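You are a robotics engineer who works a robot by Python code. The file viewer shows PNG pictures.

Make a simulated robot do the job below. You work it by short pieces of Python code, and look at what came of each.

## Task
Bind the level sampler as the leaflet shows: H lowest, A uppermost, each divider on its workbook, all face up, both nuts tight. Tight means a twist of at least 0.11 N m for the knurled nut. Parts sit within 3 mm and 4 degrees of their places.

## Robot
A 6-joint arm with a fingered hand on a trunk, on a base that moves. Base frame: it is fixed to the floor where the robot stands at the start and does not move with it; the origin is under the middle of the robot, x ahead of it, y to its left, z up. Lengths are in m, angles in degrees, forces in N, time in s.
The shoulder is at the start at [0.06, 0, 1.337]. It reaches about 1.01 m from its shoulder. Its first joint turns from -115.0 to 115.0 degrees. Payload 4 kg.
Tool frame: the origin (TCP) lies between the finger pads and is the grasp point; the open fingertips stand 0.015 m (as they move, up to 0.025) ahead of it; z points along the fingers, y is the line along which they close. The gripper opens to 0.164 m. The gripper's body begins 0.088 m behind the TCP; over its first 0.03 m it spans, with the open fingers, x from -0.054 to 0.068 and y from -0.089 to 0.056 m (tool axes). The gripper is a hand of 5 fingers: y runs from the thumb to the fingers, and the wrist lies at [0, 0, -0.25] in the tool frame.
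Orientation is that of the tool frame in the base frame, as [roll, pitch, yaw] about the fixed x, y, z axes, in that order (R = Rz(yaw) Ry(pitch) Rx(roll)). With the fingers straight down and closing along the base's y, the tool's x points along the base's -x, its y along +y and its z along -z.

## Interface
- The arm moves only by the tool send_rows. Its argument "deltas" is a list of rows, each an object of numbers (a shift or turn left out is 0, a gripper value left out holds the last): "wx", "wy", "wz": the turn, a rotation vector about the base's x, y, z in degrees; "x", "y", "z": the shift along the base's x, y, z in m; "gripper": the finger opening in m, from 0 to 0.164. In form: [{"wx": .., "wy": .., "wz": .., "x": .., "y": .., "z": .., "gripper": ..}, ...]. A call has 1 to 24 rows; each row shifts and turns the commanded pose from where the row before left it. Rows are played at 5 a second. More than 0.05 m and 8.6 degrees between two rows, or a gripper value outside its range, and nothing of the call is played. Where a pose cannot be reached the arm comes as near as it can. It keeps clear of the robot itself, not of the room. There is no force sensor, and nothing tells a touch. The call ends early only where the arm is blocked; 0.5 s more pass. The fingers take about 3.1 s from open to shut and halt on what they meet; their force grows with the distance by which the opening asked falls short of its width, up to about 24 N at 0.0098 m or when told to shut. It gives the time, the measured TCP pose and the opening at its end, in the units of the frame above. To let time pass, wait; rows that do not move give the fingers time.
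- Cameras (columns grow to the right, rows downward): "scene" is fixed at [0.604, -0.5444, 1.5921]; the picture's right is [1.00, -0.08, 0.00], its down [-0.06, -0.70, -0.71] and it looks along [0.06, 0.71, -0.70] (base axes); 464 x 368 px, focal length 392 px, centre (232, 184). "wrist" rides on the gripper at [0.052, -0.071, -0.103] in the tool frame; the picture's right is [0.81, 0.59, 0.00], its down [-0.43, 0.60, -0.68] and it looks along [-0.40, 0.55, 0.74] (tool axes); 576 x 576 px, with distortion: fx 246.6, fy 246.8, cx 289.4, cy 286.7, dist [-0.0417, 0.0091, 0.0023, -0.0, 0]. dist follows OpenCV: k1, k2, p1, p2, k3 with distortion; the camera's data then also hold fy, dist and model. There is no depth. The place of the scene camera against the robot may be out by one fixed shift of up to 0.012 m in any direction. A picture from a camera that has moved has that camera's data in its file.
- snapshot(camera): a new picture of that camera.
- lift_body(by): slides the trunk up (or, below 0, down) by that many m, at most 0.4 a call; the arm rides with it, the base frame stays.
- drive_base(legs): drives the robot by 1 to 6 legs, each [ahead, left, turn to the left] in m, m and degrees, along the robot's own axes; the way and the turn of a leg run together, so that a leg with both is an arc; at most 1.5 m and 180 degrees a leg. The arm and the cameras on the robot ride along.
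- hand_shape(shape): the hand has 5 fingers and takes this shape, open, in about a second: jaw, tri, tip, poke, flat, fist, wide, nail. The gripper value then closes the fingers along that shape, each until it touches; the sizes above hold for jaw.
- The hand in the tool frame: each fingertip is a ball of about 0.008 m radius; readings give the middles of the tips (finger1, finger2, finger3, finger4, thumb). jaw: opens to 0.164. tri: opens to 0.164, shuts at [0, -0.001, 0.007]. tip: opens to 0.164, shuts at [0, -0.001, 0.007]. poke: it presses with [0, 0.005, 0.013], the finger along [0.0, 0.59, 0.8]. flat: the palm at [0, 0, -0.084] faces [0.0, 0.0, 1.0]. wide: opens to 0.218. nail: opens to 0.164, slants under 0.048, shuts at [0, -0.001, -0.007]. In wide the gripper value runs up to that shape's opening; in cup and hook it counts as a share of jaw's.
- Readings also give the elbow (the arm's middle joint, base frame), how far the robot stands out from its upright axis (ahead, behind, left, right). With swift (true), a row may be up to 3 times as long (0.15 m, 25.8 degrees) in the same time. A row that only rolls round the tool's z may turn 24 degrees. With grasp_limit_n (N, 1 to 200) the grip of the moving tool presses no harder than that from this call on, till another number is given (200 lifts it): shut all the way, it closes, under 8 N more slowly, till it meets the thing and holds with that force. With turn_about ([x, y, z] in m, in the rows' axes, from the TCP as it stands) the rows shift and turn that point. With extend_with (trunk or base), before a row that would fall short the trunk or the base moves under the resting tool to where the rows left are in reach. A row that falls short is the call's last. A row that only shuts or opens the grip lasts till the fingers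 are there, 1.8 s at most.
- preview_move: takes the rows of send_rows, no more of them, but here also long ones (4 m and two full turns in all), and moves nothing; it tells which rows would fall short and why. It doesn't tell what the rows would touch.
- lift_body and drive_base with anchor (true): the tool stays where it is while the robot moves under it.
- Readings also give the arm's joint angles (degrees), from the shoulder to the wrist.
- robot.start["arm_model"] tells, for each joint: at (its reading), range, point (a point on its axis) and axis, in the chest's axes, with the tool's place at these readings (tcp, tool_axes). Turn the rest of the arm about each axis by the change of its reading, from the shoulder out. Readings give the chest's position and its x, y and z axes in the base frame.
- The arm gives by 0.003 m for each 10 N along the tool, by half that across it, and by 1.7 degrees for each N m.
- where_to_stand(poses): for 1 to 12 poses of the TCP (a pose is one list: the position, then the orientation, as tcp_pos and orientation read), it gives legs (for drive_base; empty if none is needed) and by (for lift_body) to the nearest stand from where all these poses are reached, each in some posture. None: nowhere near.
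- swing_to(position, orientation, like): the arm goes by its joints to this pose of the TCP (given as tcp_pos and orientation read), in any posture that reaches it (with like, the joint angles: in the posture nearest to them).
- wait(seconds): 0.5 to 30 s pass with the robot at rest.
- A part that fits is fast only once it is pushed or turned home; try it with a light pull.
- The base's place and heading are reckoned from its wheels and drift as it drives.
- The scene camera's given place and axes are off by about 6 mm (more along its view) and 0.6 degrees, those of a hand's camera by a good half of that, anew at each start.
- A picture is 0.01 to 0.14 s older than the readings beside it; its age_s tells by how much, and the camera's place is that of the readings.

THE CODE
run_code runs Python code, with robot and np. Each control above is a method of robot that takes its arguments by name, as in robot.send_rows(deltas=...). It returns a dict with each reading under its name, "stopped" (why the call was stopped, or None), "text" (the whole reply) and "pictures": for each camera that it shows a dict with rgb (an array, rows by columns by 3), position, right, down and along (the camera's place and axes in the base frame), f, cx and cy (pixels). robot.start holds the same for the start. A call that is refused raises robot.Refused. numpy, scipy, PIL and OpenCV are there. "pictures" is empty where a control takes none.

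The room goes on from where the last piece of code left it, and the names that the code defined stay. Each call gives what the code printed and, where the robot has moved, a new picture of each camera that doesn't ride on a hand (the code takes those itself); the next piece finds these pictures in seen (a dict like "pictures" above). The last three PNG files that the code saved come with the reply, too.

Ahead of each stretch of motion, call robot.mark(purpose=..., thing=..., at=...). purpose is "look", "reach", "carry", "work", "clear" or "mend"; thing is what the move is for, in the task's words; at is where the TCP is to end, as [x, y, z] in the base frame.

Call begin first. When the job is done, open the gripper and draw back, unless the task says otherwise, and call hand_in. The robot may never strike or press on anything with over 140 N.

Request:
begin()

```text
The code runs in /workdir/runs/start0.
time_s: 0.0
tcp_pos: [0.4224, -0.2666, 1.0733]
orientation: [-180.0, -0.2, 179.9]
opening: 0.164
shape: jaw
fingertips: [[0.0853, -0.027, 0.0067], [0.0531, 0.0732, 0.0066], [-0.053, 0.0728, 0.0074], [-0.0849, -0.0277, 0.0069], [0.0005, -0.0901, 0.0067]]
joint angles: [36.3, 25.9, 0.0, 120.0, 0.0, 34.2, -126.3]
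elbow: [0.214, -0.1132, 1.6376]
trunk travel left (down, up): [-0.865, 0.125]
robot x, y, heading: [0.0012, 0.0022, 0.1]
stands out: [0.519, 0.308, 0.308, 0.365]
chest position: [0.0017, -0.002, 1.3355]
chest axes: [[1.0, 0.0, -0.001], [0.0, 1.0, 0.0002], [0.001, -0.0002, 1.0]]
at 0 s; pictures: scene
```

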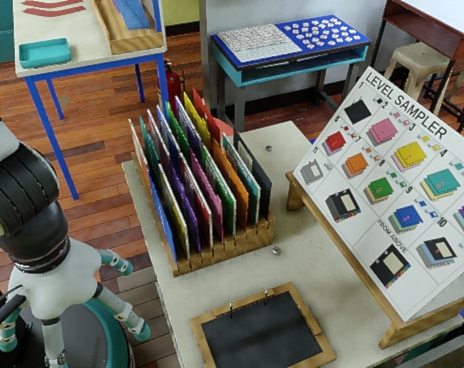

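```python
import numpy as np, cv2, json
from PIL import Image
print(robot.start.keys())
print(robot.start['arm_model'])
s=robot.snapshot(camera='scene'); w=robot.snapshot(camera='wrist')
print(s['text']); print(w['text'])
P=s['pictures']['scene']; print({k:v for k,v in P.items() if k!='rgb'})
W=w['pictures']['wrist']; print({k:v for k,v in W.items() if k!='rgb'})
Image.fromarray(P['rgb']).resize((1392,1104),Image.LANCZOS).save('scene3.png')
Image.fromarray(W['rgb']).resize((1152,1152),Image.LANCZOS).save('wrist.png')
```

```text
dict_keys(['stopped', 'text', 'time_s', 'tcp_pos', 'orientation', 'opening', 'shape', 'fingertips', 'joint angles', 'elbow', 'trunk travel left (down, up)', 'robot x, y, heading', 'stands out', 'chest position', 'chest axes', 'pictures', 'arm_model'])
{'at': [36.34, 25.86, 0.0, 119.96, -0.01, 34.18, -126.33], 'range': [[-112.0, 112.0], [-18.0, 155.0], [0.0, 0.0], [2.0, 147.0], [-164.0, 164.0], [-81.0, 81.0], [-172.0, 172.0]], 'point': [[0.0587, 0.0002, -0.0996], [0.0586, 0.0002, 0.0004], [0.0957, -0.0271, 0.0957], [0.2105, -0.1117, 0.301], [0.2951, -0.1739, 0.216], [0.4197, -0.2654, -0.0113], [0.4198, -0.2655, -0.0813]], 'axis': [[0.001, -0.0002, -1.0], [0.5926, 0.8055, 0.0005], [0.0, 0.0, 0.0], [0.5926, 0.8055, 0.0005], [0.4534, -0.3331, -0.8267], [0.5925, 0.8056, 0.0003], [0.001, -0.0003, -1.0]], 'slides': [False, False, False, False, False, False, False], 'tcp': [0.4199, -0.2655, -0.2613], 'tool_axes': [[-1.0, 0.0, -0.001], [0.0, 1.0, -0.0003], [0.001, -0.0003, -1.0]]}
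taken
taken
{'position': array([ 0.604 , -0.5444,  1.5921]), 'right': array([ 0.9966, -0.0818,  0.    ]), 'down': array([-0.0576, -0.7023, -0.7095]), 'along': array([ 0.058 ,  0.7071, -0.7047]), 'f': 392.2, 'cx': 232.0, 'cy': 184.0, 'age_s': 0.096}
{'position': array([ 0.3724, -0.3391,  1.1757]), 'right': array([-0.8082,  0.5889,  0.003 ]), 'down': array([0.4353, 0.594 , 0.6765]), 'along': array([ 0.3966,  0.5482, -0.7363]), 'f': 246.6, 'cx': 289.4, 'cy': 286.7, 'fy': 246.8, 'dist': array([-0.0417,  0.0091,  0.0023, -0.    ,  0.    ]), 'model': 'radial', 'age_s': 0.095}
at 0 s; pictures: scene3.png, wrist.png
```

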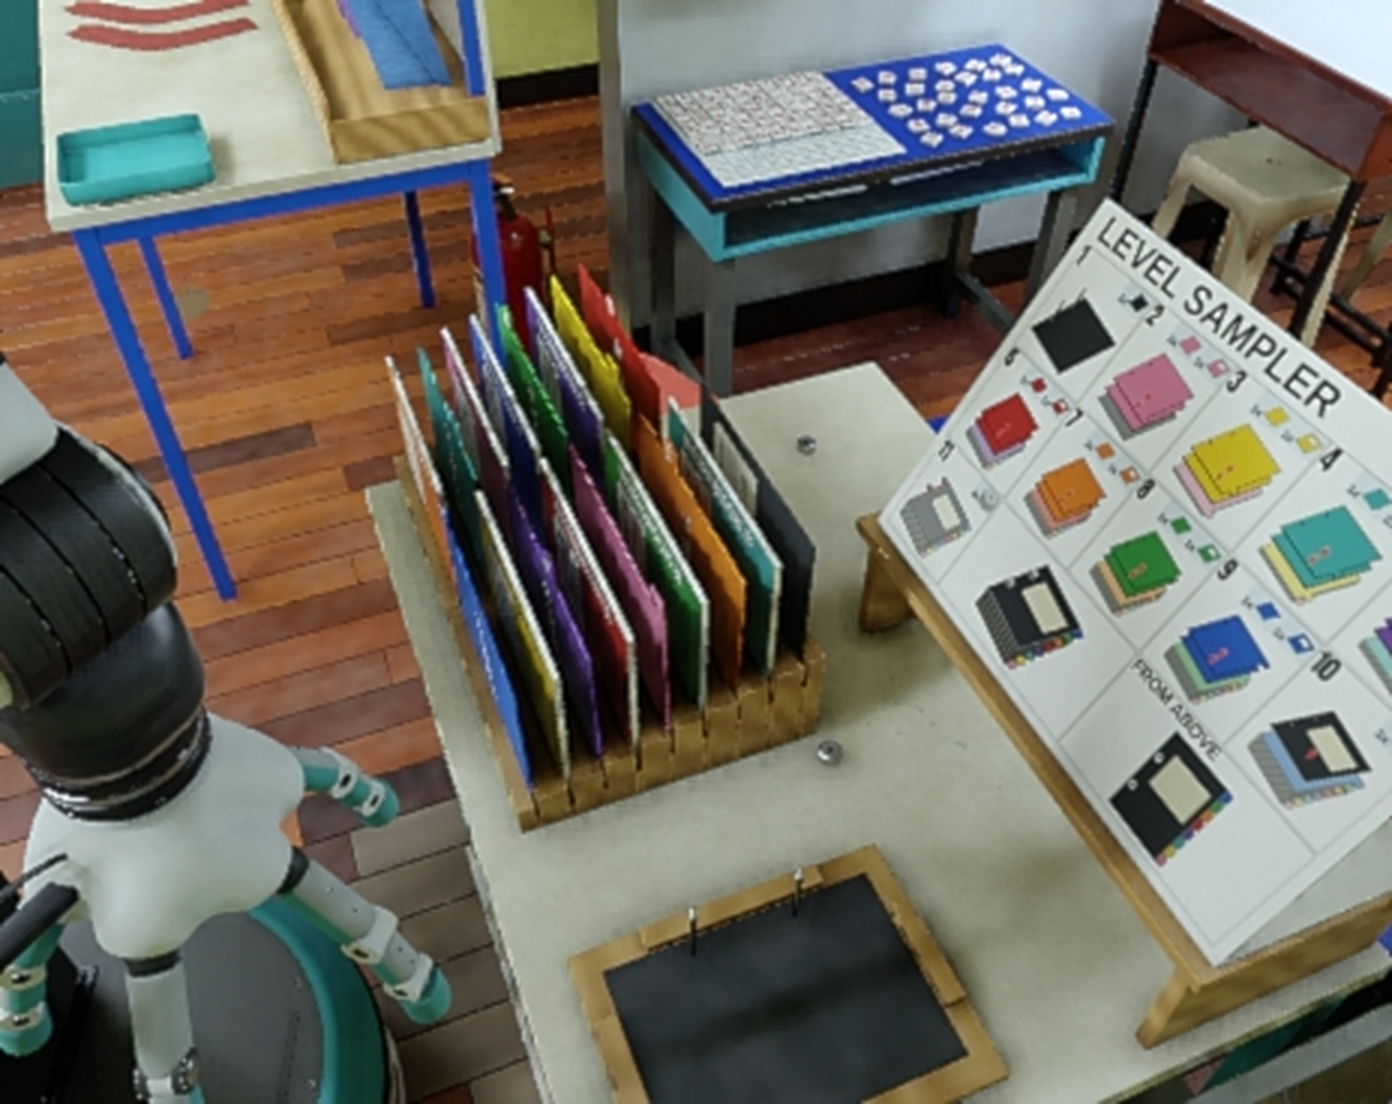

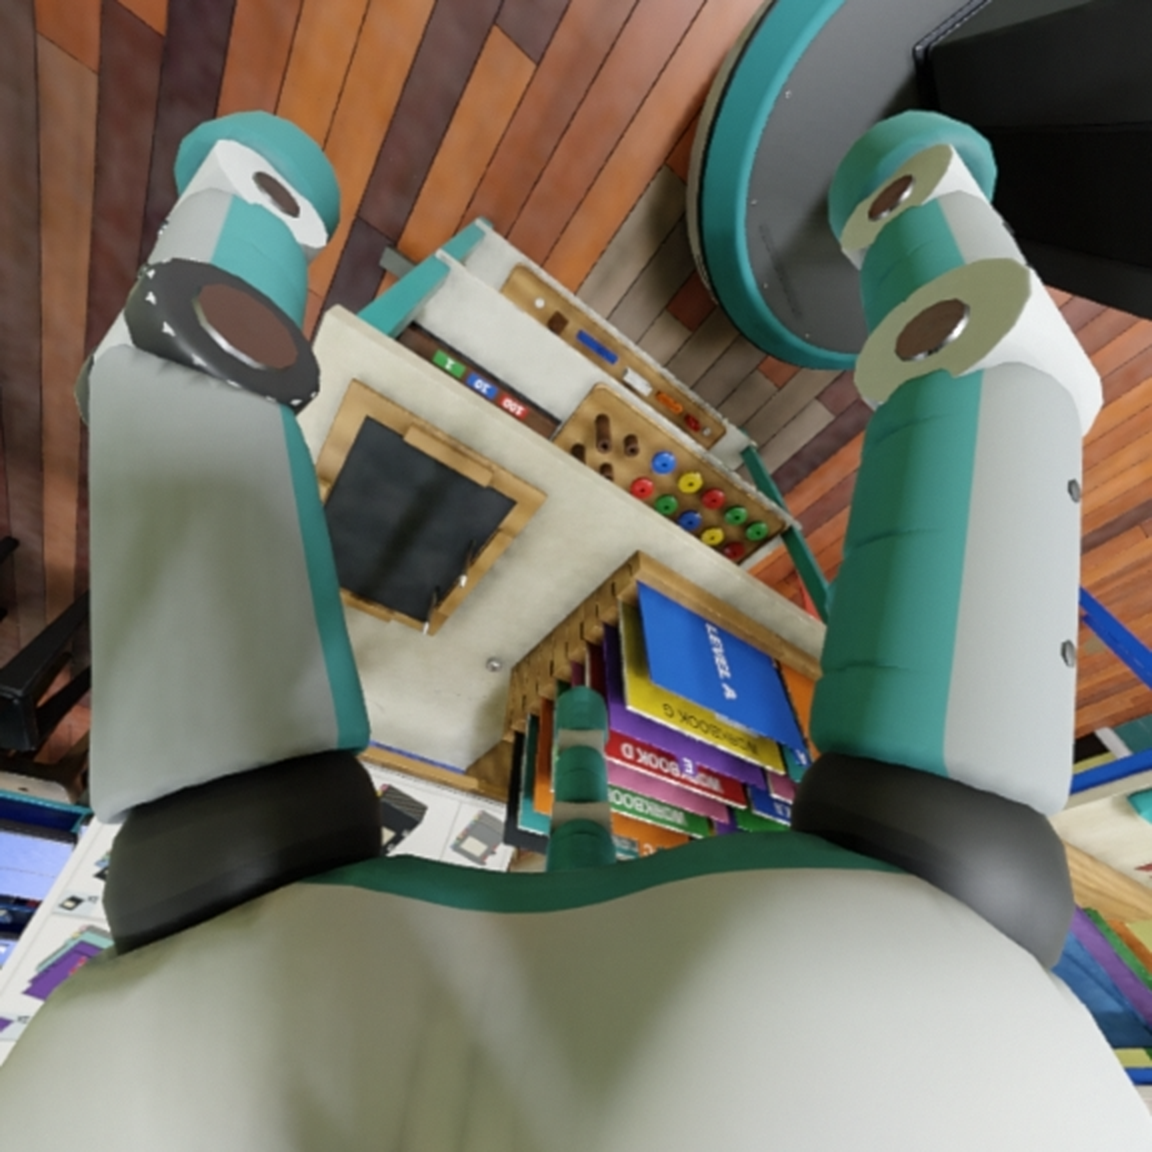

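```python
ims=[robot.snapshot(camera='scene')['pictures']['scene']['rgb'].astype(float) for i in range(6)]
print([np.abs(ims[0]-i).mean() for i in ims])
A=np.mean(ims,0)
def crop(im,x0,y0,x1,y1,s,name):
    Image.fromarray(np.clip(im,0,255).astype(np.uint8)[y0:y1,x0:x1]).resize((int((x1-x0)*s),int((y1-y0)*s)),Image.BICUBIC).save(name)
crop(A,285,60,464,330,5,'a.png')
crop(A,115,75,290,290,6,'b.png')
crop(W['rgb'],140,140,430,440,4,'c.png')
```

```text
[np.float64(0.0), np.float64(0.796377202023988), np.float64(0.7951297788605697), np.float64(0.7985987475012494), np.float64(0.7969647988505747), np.float64(0.7971522051474262)]
at 0 s; pictures: a.png, b.png, c.png
```

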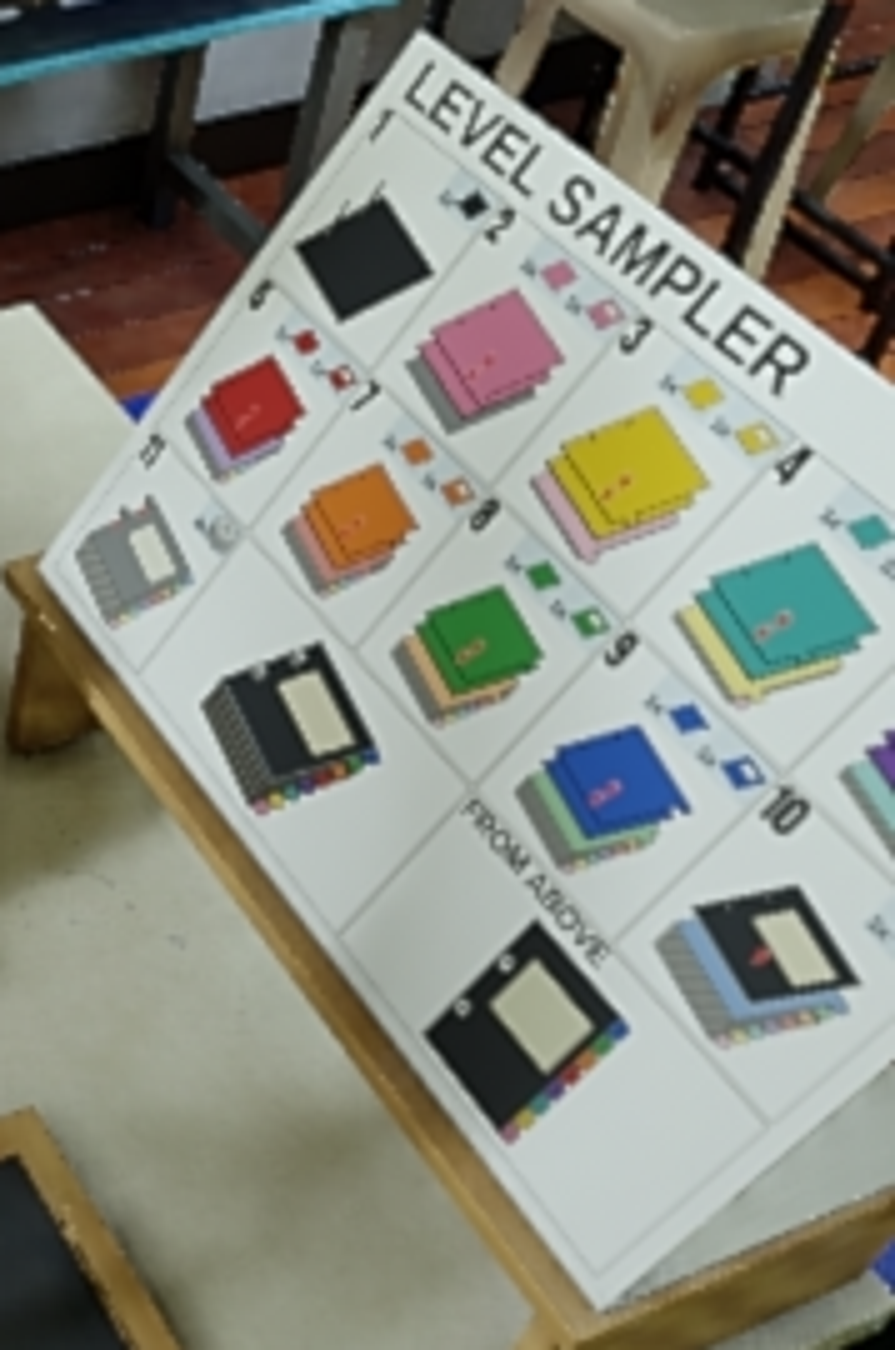

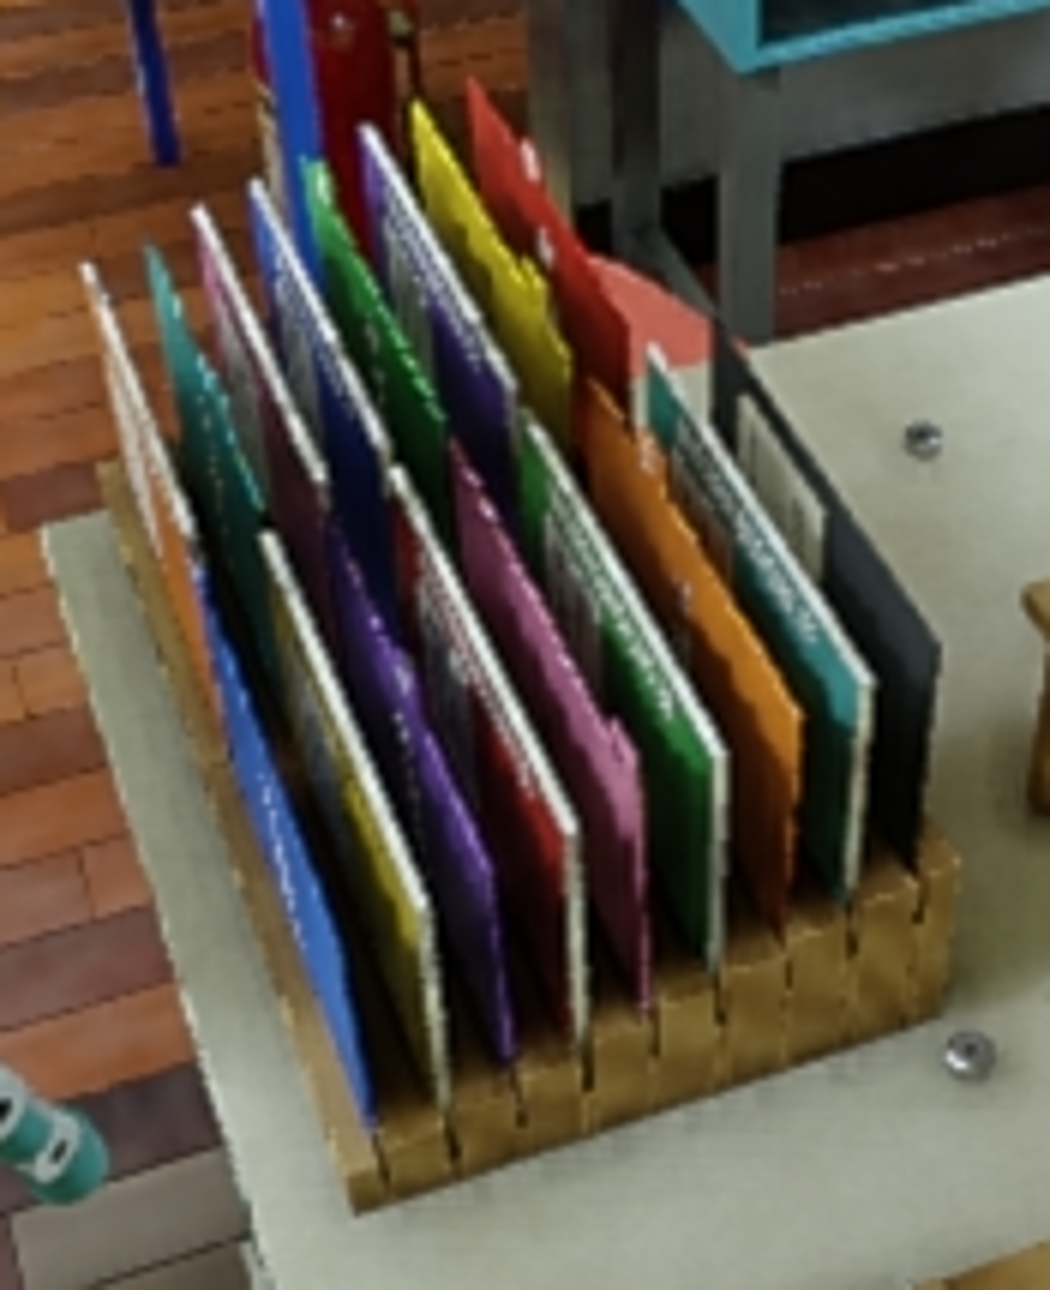

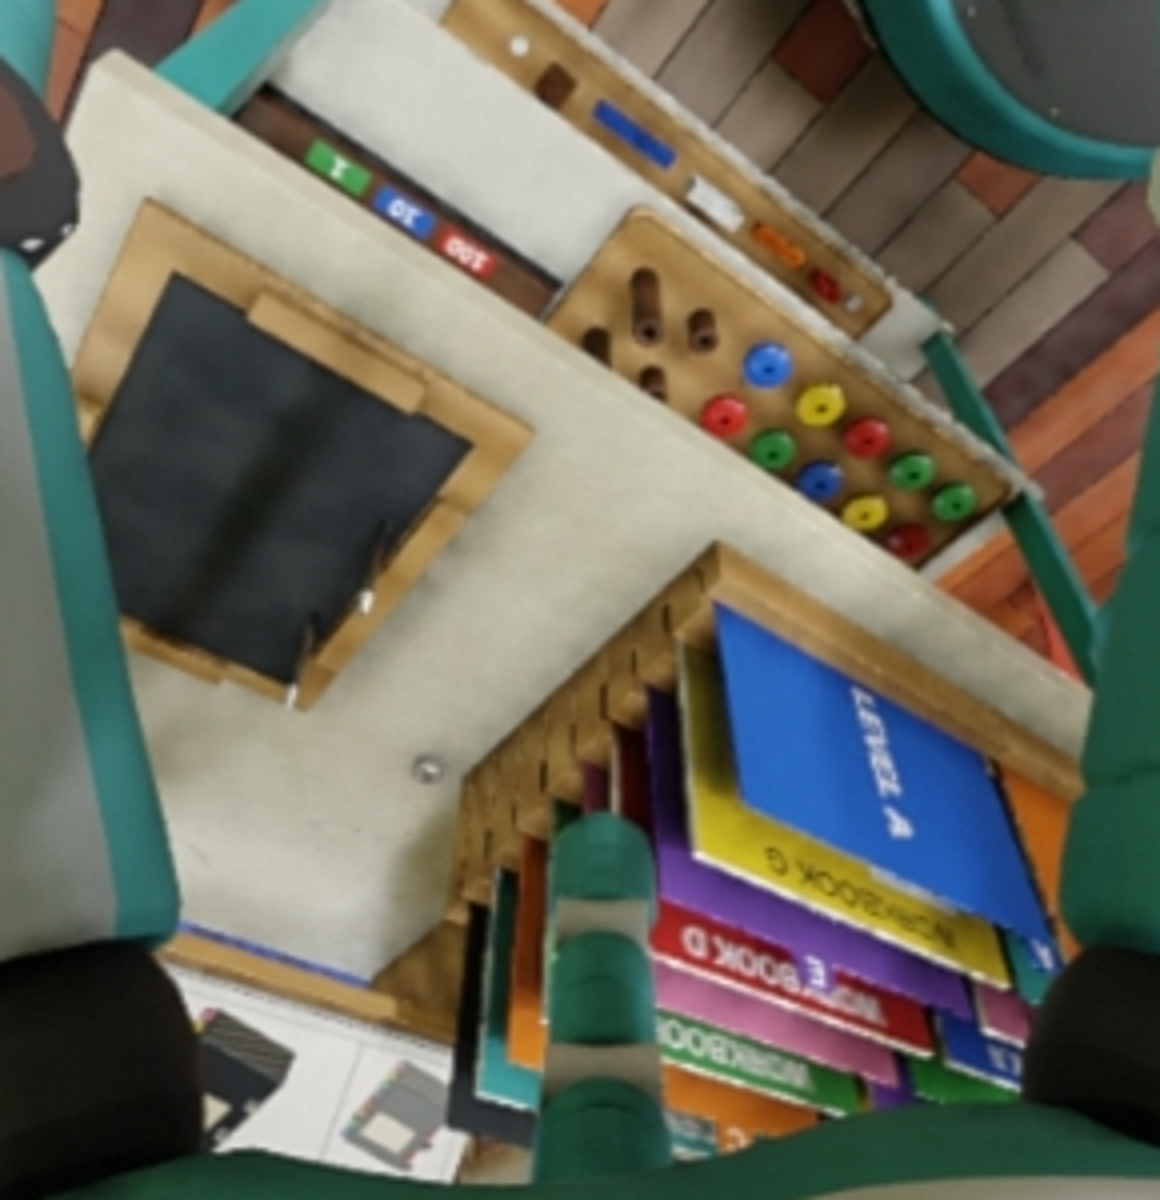

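```python
from scipy.spatial.transform import Rotation as Rot
from scipy.optimize import least_squares
np.set_printoptions(precision=4,suppress=True,linewidth=150)
def camK(C):
    return np.array([[C['f'],0,C['cx']],[0,C.get('fy',C['f']),C['cy']],[0,0,1.]]), np.array(C.get('dist',np.zeros(5)),float)
def camR(C):
    R=np.array([C['right'],C['down'],C['along']]).T
    u,_,vt=np.linalg.svd(R); return u@vt
def ray(C,uv):
    K,d=camK(C)
    p=cv2.undistortPointsIter(np.array([[uv]],float),K,d,None,None,(3,50,1e-9))[0,0]
    v=camR(C)@np.array([p[0],p[1],1.]); return np.array(C['position'],float),v/np.linalg.norm(v)
def proj(C,X):
    K,d=camK(C); X=np.atleast_2d(X).astype(float)
    Y=(X-C['position'])@camR(C)
    return cv2.projectPoints(Y,np.zeros(3),np.zeros(3),K,d)[0][:,0]
def tri(obs):
    Am=np.zeros((3,3));b=np.zeros(3)
    for C,uv in obs:
        o,v=ray(C,uv);M=np.eye(3)-np.outer(v,v);Am+=M;b+=M@o
    X=np.linalg.solve(Am,b)
    return X,[np.round(proj(C,X)[0]-uv,1) for C,uv in obs]
def onz(C,uv,z):
    o,v=ray(C,uv);return o+v*(z-o[2])/v[2]
def un(p,x0,y0,s): return np.array([x0+(p[0]+.5)/s-.5,y0+(p[1]+.5)/s-.5])
S0=dict(P);S0['rgb']=A;W0=W
s3=lambda x,y:un((x,y),0,0,3); sb=lambda x,y:un((x,y),115,75,6); wc=lambda x,y:un((x,y),140,140,4)
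pts={'p1b':(s3(694,953),wc(385,520)),'p1t':(s3(692,908),wc(365,608)),'p2b':(s3(797,915),wc(315,615)),'p2t':(s3(799,868),wc(290,705)),
'nut':(sb(968,1055),wc(428,769)),'jigc':(s3(570,958),wc(535,432)),'covc':(s3(604,972),wc(474,444)),'covc2':(s3(864,874),wc(292,684)),
'rackc_top':(sb(350,1170),wc(718,542)),'yel_top':(sb(428,908),wc(694,856)),'yel_top2':(sb(268,535),wc(1008,988)),'blue_top':(sb(340,965),wc(744,806)),'blk_top':(sb(940,645),wc(447,1125)),'teal_top':(sb(868,682),wc(477,1098)),'or_top':(sb(800,715),wc(508,1060))}
for k,(a,b) in pts.items(): print(k,*tri([(S0,a),(W0,b)]))
```

```text
p1b [ 0.634  -0.1541  0.7986] [array([0.1, 1.2]), array([0.7, 1.1])]
p1t [ 0.633  -0.1534  0.8612] [array([0.2, 1.4]), array([0.9, 1.3])]
p2b [ 0.7117 -0.1292  0.7964] [array([0.1, 0.9]), array([0.5, 0.7])]
p2t [ 0.7094 -0.129   0.8614] [array([0.2, 1.2]), array([0.8, 1. ])]
nut [0.7594 0.0126 0.7924] [array([0.4, 1.5]), array([0.9, 1.1])]
jigc [ 0.5456 -0.1476  0.7924] [array([0. , 1.2]), array([0.7, 1.2])]
covc [ 0.5697 -0.1623  0.798 ] [array([0. , 1.1]), array([0.6, 1. ])]
covc2 [ 0.7676 -0.097   0.7923] [array([0.1, 0.5]), array([0.3, 0.4])]
rackc_top [ 0.51   -0.0338  0.7971] [array([1.1, 4.7]), array([3.5, 4.2])]
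yel_top [ 0.5519 -0.0195  0.9489] [array([0.8, 1.4]), array([1.5, 1.3])]
yel_top2 [0.4877 0.1821 0.9485] [array([1.2, 1.1]), array([1.9, 1. ])]
blue_top [ 0.52   -0.0353  0.944 ] [array([0.2, 0.3]), array([0.4, 0.3])]
blk_top [0.7383 0.0417 1.0015] [array([1. , 1.8]), array([1.5, 1.6])]
teal_top [0.7109 0.031  0.997 ] [array([0.8, 1.4]), array([1.2, 1.3])]
or_top [0.6867 0.0252 0.9873] [array([0.9, 1.7]), array([1.6, 1.6])]
at 0 s; pictures: none, as the robot has not moved
```

```python
w2=lambda x,y:un((x,y),0,0,2)
zt=0.787
for n,p in dict(c1=(367,490),c2=(873,363),e1=(550,1104),e2=(1392,965),e3=(1095,1104),st1=(1143,1047),st2=(1380,945),st3=(862,632),rack1=(524,830),rack2=(815,735),nut1=(828,752),nut2=(807,444),jig3=(1008,1078),jig2=(875,846)).items(): print(n,onz(S0,s3(*p),zt))
print('corner',onz(W0,w2(335,305),zt),onz(W0,wc(148,198),zt+.006),onz(W0,wc(175,270),zt+.01))
# floor map from both views
def ortho(C,z,x0,x1,y0,y1,res):
    xs=np.arange(x0,x1,res);ys=np.arange(y1,y0,-res)
    X,Y=np.meshgrid(xs,ys);Pp=np.stack([X.ravel(),Y.ravel(),np.full(X.size,z)],1)
    Yc=(Pp-C['position'])@camR(C)
    uv=proj(C,Pp).astype(np.float32); uv[(Yc[:,2]<=0.01)|(np.hypot(Yc[:,0],Yc[:,1])>1.8*Yc[:,2])]=-10
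    return cv2.remap(np.clip(C['rgb'],0,255).astype(np.uint8),uv[:,0].reshape(X.shape),uv[:,1].reshape(X.shape),cv2.INTER_CUBIC)
def grid(im,x0,x1,y0,y1,res,st):
    im=im.copy()
    for x in np.arange(np.ceil(x0/st)*st,x1,st):
        c=int((x-x0)/res);cv2.line(im,(c,0),(c,im.shape[0]),(0,255,255),1);cv2.putText(im,'%.2f'%x,(c+2,12),0,.45,(255,255,0),1)
    for y in np.arange(np.ceil(y0/st)*st,y1,st):
        r=int((y1-y)/res);cv2.line(im,(0,r),(im.shape[1],r),(0,255,255),1);cv2.putText(im,'%.2f'%y,(2,r-2),0,.45,(255,255,0),1)
    return im
a=(-0.6,2.2,-1.8,1.0,0.003)
Image.fromarray(grid(ortho(W0,0,*a),*a,0.4)).save('a.png')
a=(0.3,1.3,-0.55,0.55,0.001)
Image.fromarray(grid(ortho(S0,zt,*a),*a,0.1)).save('b.png')
Image.fromarray(grid(ortho(W0,zt,*a),*a,0.1)).save('c.png')
```

```text
c1 [0.3402 0.3826 0.787 ]
c2 [0.8992 0.5584 0.787 ]
e1 [ 0.5314 -0.2428  0.787 ]
e2 [ 1.1332 -0.1956  0.787 ]
e3 [ 0.8898 -0.2722  0.787 ]
st1 [ 0.9345 -0.2382  0.787 ]
st2 [ 1.1322 -0.1802  0.787 ]
st3 [0.8115 0.1496 0.787 ]
rack1 [ 0.5097 -0.0329  0.787 ]
rack2 [0.7514 0.0391 0.787 ]
nut1 [0.7595 0.0211 0.787 ]
nut2 [0.8012 0.4189 0.787 ]
jig3 [ 0.8371 -0.251   0.787 ]
jig2 [ 0.7816 -0.0695  0.787 ]
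corner [ 0.5685 -0.3679  0.787 ] [ 0.5986 -0.3258  0.793 ] [ 0.6117 -0.3007  0.797 ]
at 0 s; pictures: a.png, b.png, c.png
```

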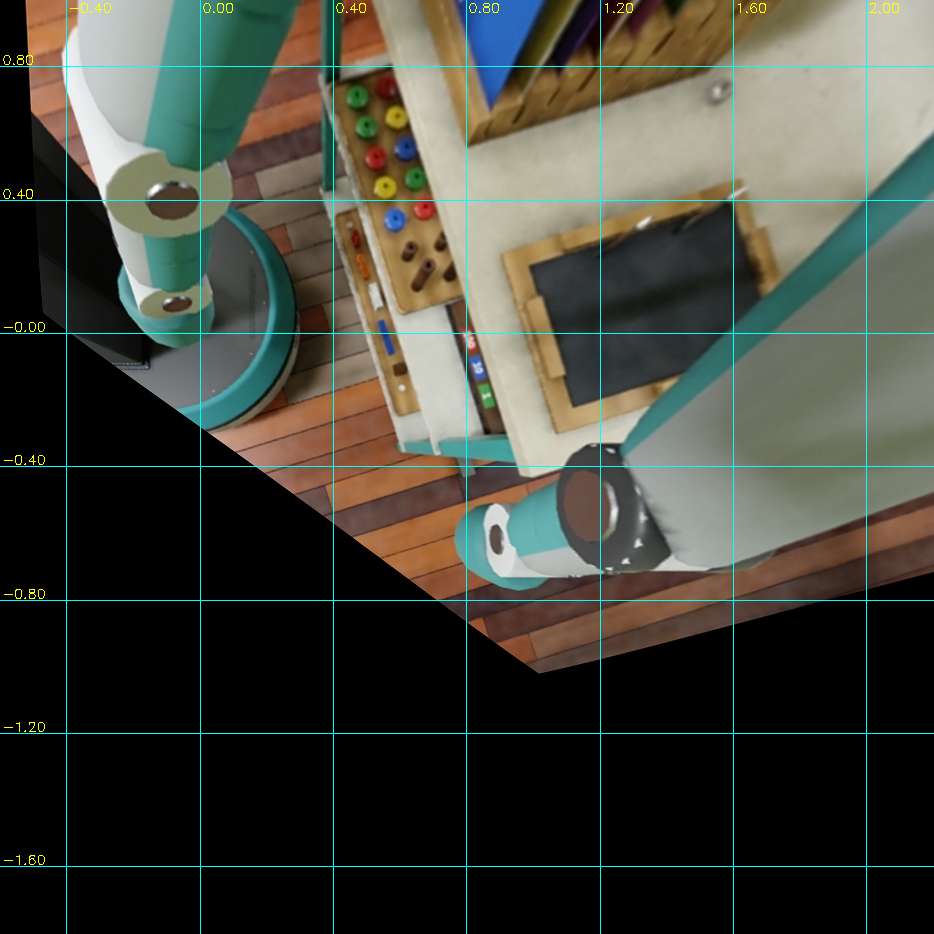

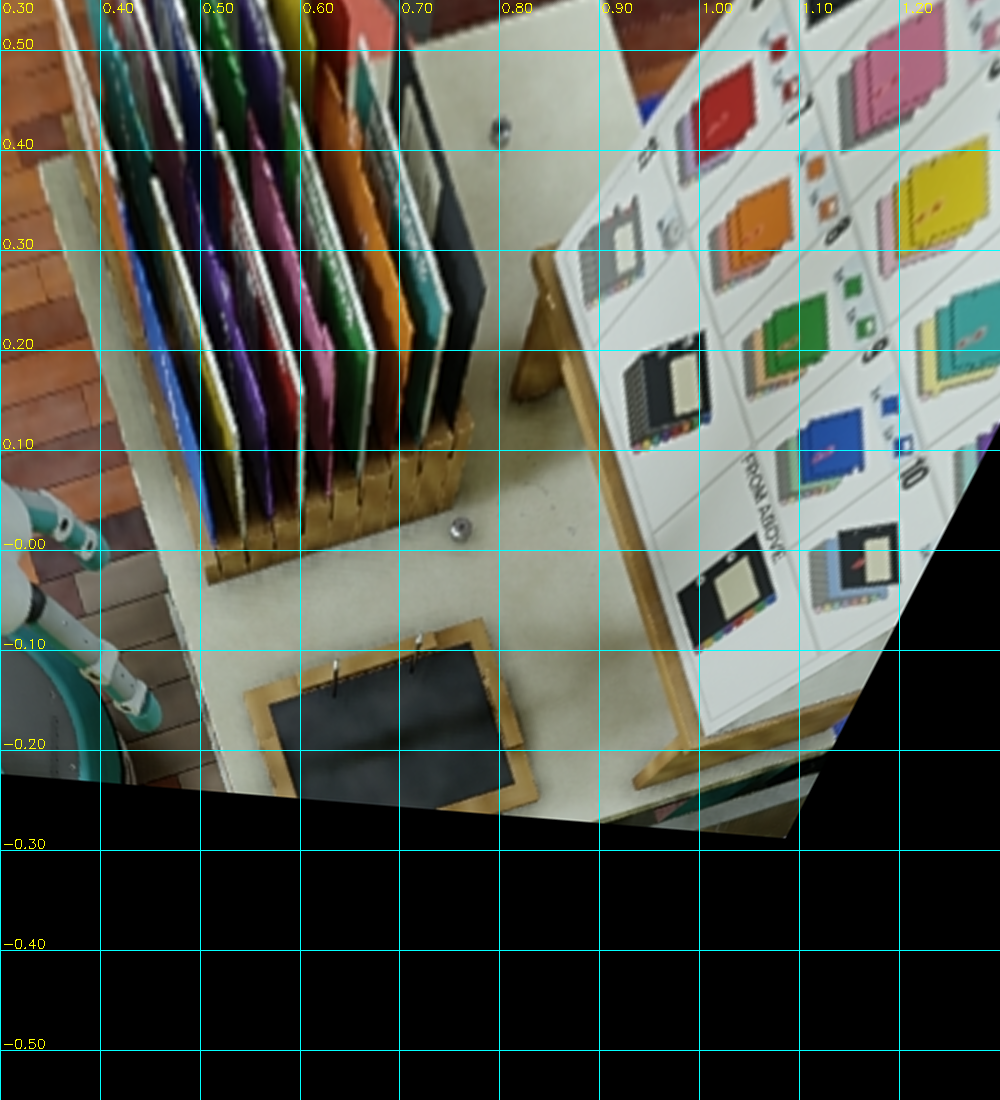

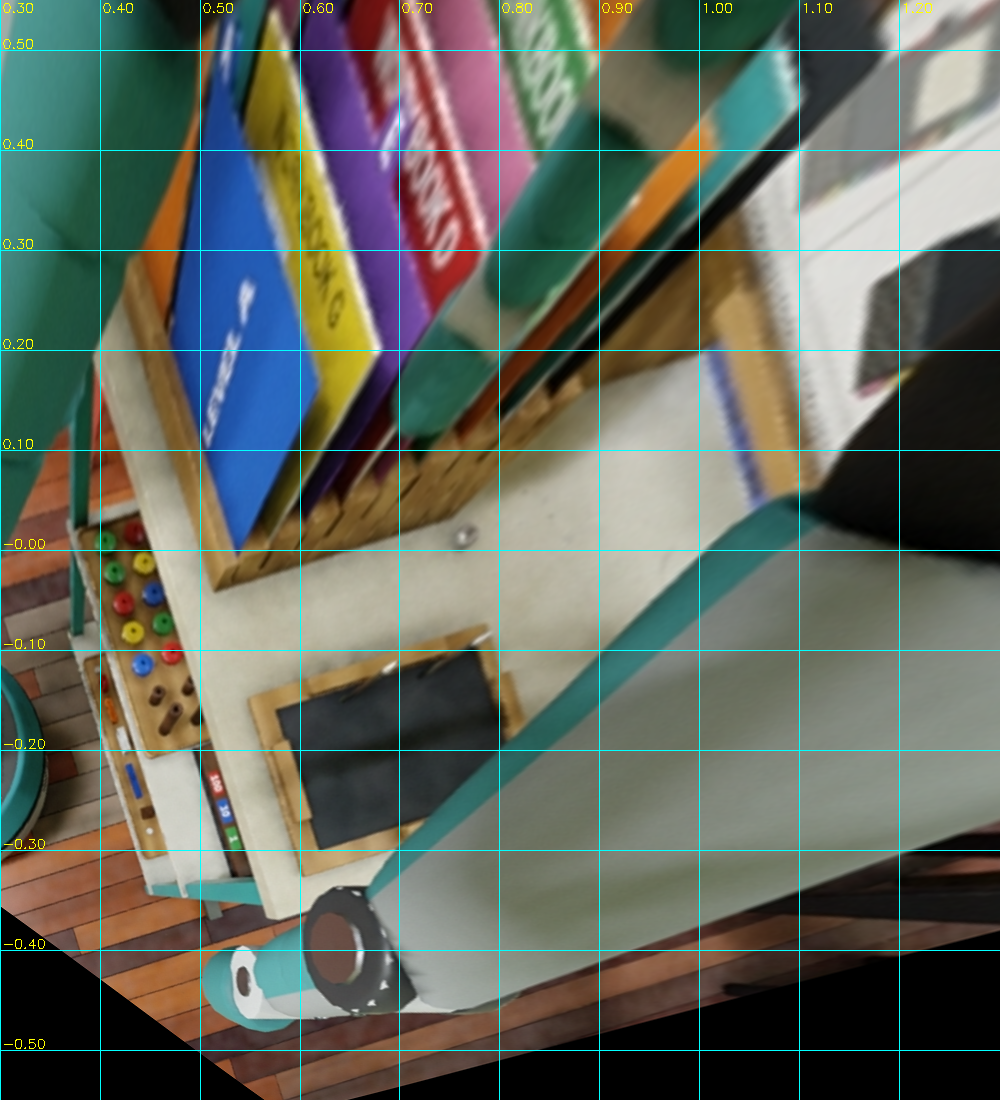

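```python
robot.mark(purpose='reach',thing='workbook H',at=[0.48,0.29,0.94])
r=robot.hand_shape(shape='tri'); print(r['text'])
def snap(c='wrist',n=1):
    L=[robot.snapshot(camera=c)['pictures'][c] for i in range(n)]
    C=dict(L[-1]); C['rgb']=np.mean([l['rgb'].astype(float) for l in L],0); return C
def save(C,name,s=2):
    im=C['rgb'] if isinstance(C,dict) else C
    Image.fromarray(np.clip(im,0,255).astype(np.uint8)).resize((int(im.shape[1]*s),int(im.shape[0]*s)),Image.BICUBIC).save(name)
W1=snap();save(W1,'a.png');S1=snap('scene',3);crop(S1['rgb'],0,180,200,368,5,'b.png')
```

```text
time_s: 0.9
tcp_pos: [0.4225, -0.2667, 1.0735]
orientation: [-180.0, -0.2, 179.9]
opening: 0.164
shape: tri
fingertips: [[0.1122, -0.0357, -0.0099], [0.0531, 0.0732, 0.0066], [-0.053, 0.0728, 0.0074], [-0.1114, -0.0362, -0.0088], [0.0005, -0.0901, 0.0067]]
joint angles: [36.3, 25.9, 0.0, 119.9, -0.1, 34.3, -126.3]
elbow: [0.214, -0.1132, 1.6376]
trunk travel left (down, up): [-0.865, 0.125]
robot x, y, heading: [0.0012, 0.0022, 0.1]
stands out: [0.547, 0.308, 0.308, 0.365]
chest position: [0.0017, -0.002, 1.3355]
chest axes: [[1.0, 0.0, -0.0011], [0.0, 1.0, 0.0002], [0.0011, -0.0002, 1.0]]
at 1 s; pictures: scene, a.png, b.png
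```

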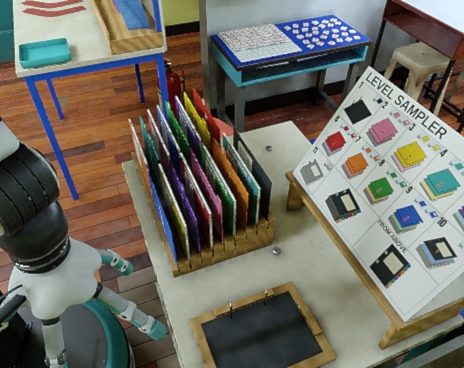

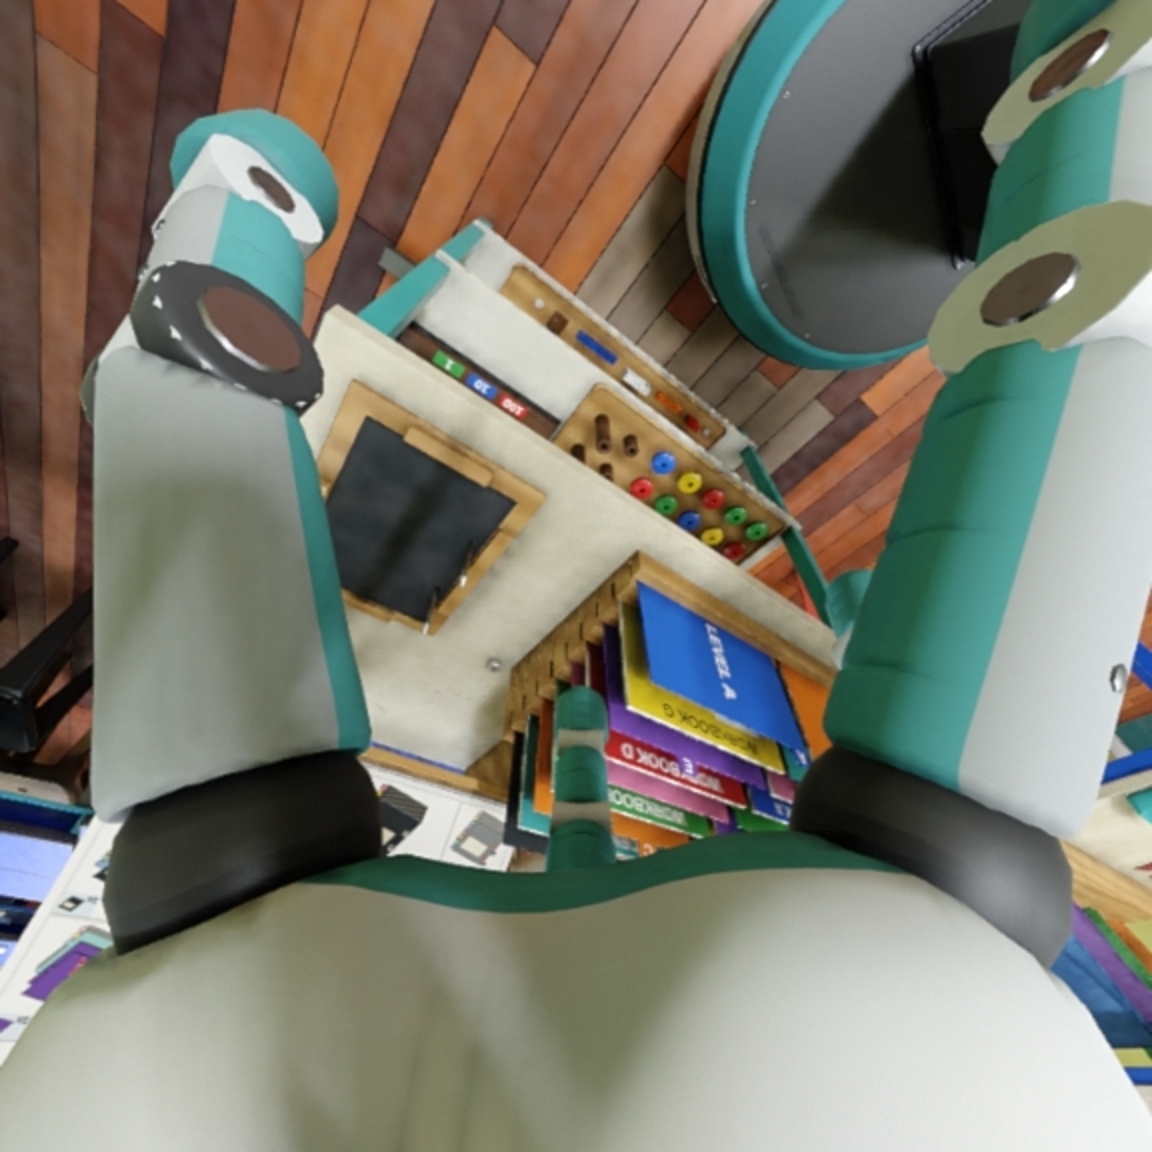

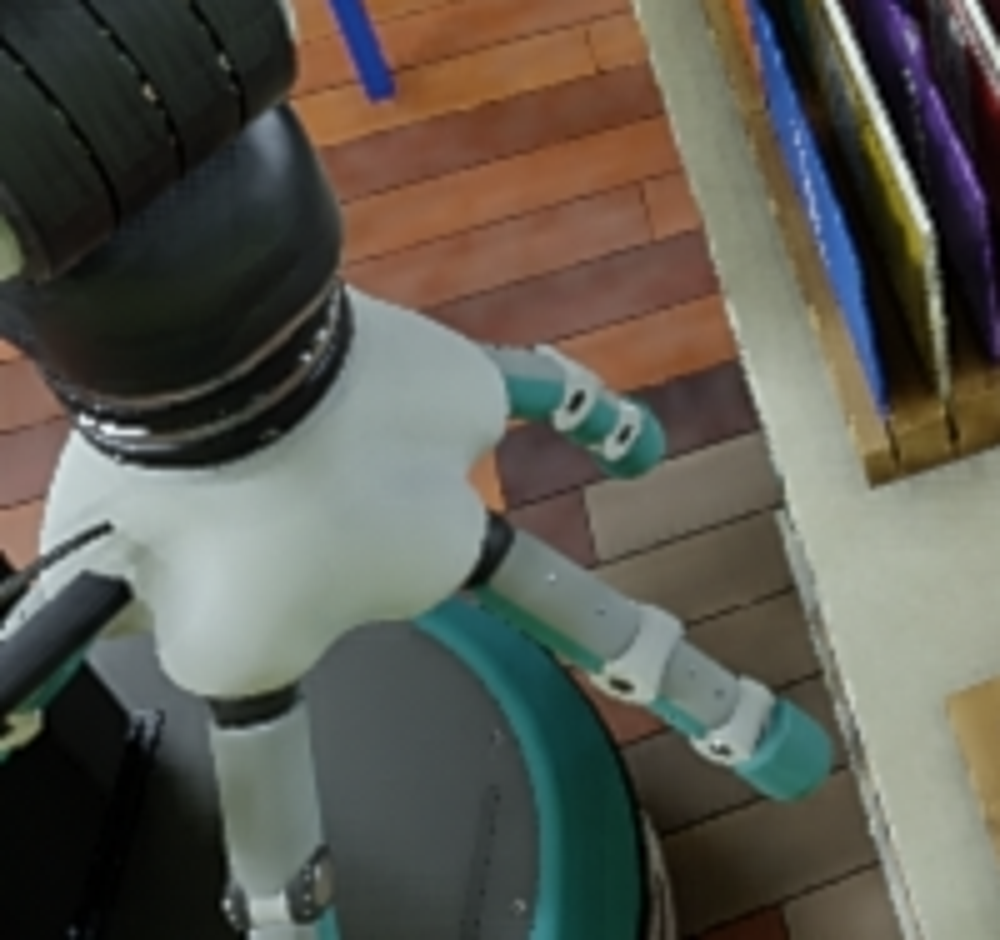

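```python
from scipy.spatial.transform import Slerp
Z=np.array([0,0,1.])
def uv_(a):
    a=np.radians(a);return np.array([np.cos(a),np.sin(a),0]),np.array([-np.sin(a),np.cos(a),0])
def Rof(r): return Rot.from_euler('xyz',r['orientation'],degrees=True).as_matrix()
def eul(R): return Rot.from_matrix(R).as_euler('xyz',degrees=True)
ST={'r':r,'p':np.array(r['tcp_pos']),'R':Rof(r)}
def brief(r):
    print('t',r['time_s'],'stop',r['stopped'],'tcp',r['tcp_pos'],r['orientation'],'open',r['opening'],'q',r['joint angles'],'base',r['robot x, y, heading'],'trunk',r['trunk travel left (down, up)'])
def upd(r,sync=False):
    ST['r']=r
    if sync: ST['p']=np.array(r['tcp_pos']);ST['R']=Rof(r)
    return r
def mkrows(wps,vmax=0.045,wmax=8.0,p0=None,R0=None,g=None,smooth=0.0,ramp=2.0):
    """wps: list of (p,R[,speed factor]); one eased pass through all"""
    p0=ST['p'] if p0 is None else p0;R0=ST['R'] if R0 is None else R0
    Ps=[np.array(p0,float)];Rs=[R0];T=[0]
    for wp in wps:
        p=np.array(wp[0],float);R=Rs[-1] if wp[1] is None else wp[1];k=wp[2] if len(wp)>2 else 1
        d=max(np.linalg.norm(p-Ps[-1])/vmax,np.degrees(Rot.from_matrix(R@Rs[-1].T).magnitude())/wmax,1e-3)/k
        Ps.append(p);Rs.append(R);T.append(T[-1]+d)
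    L=T[-1];ra=min(ramp,L);n=max(1,int(np.ceil(L+ra-1e-6)))
    tt=np.linspace(0,n,200*n+1);vv=np.minimum(1,np.minimum(tt,n-tt)/max(ra,1e-3));ss=np.concatenate([[0],np.cumsum((vv[1:]+vv[:-1])/2)]);ss=ss/ss[-1]*L
    s=np.clip(ss[::200],0,L);sl=Slerp(T,Rot.from_matrix(np.array(Rs)))
    Pp=np.stack([np.interp(s,T,np.array(Ps)[:,i]) for i in range(3)],1);RR=sl(s)
    rows=[]
    for i in range(n):
        d=Pp[i+1]-Pp[i];w=np.degrees((RR[i+1]*RR[i].inv()).as_rotvec())
        rows.append(dict(x=float(d[0]),y=float(d[1]),z=float(d[2]),wx=float(w[0]),wy=float(w[1]),wz=float(w[2])))
    if g is not None: rows[0]['gripper']=float(g)
    return rows,Ps[-1],Rs[-1]
def play(rows,pe,Re,quiet=False,**kw):
    for i in range(0,len(rows),24):
        r=robot.send_rows(deltas=rows[i:i+24],**kw);upd(r)
        if r['stopped']:
            print('STOPPED',r['text']);upd(r,True);return r
    ST['p']=np.array(pe);ST['R']=Re
    if not quiet: brief(r);print('  err mm',np.round((np.array(r['tcp_pos'])-pe)*1e3,1),'deg',np.round(np.degrees(Rot.from_matrix(Rof(r)@Re.T).as_rotvec()),2))
    return r
def go(wps,g=None,vmax=0.045,wmax=8.0,quiet=False,**kw):
    return play(*mkrows(wps,vmax,wmax,g=g),quiet=quiet,**kw)
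U,V=uv_(17.5)
Rr=np.array([V,U,-Z]).T
rows,pe,Re=mkrows([([0.50,-0.08,1.12],Rr)],g=0.022,wmax=6)
print(len(rows),robot.preview_move(deltas=rows)['text'])
r=play(rows,pe,Re);print(r['fingertips'])
W2=snap(n=3);save(W2,'a.png');S2=snap('scene',3);save(S2,'b.png',3)
```

```text
15 every row is in reach
fingertips at the last pose, as now bent (base frame): [[0.431, 0.017, 1.131], [0.553, -0.006, 1.114], [0.585, -0.107, 1.115], [0.499, -0.196, 1.132], [0.413, -0.106, 1.115]]
t 5.1 stop None tcp [0.4993, -0.0761, 1.12] [-179.9, 0.1, 107.7] open 0.0223 q [10.1, 19.5, 0.0, 120.4, 0.0, 40.0, -27.8] base [0.0012, 0.0022, 0.1] trunk [-0.865, 0.125]
  err mm [-0.7  3.9  0. ] deg [-0.13  0.07  0.2 ]
[[0.1134, -0.0366, -0.011], [0.011, 0.0146, 0.0068], [-0.0105, 0.0155, 0.0066], [-0.1128, -0.0377, -0.0114], [0.0002, -0.0194, 0.0059]]
at 5 s; pictures: scene, a.png, b.png
```

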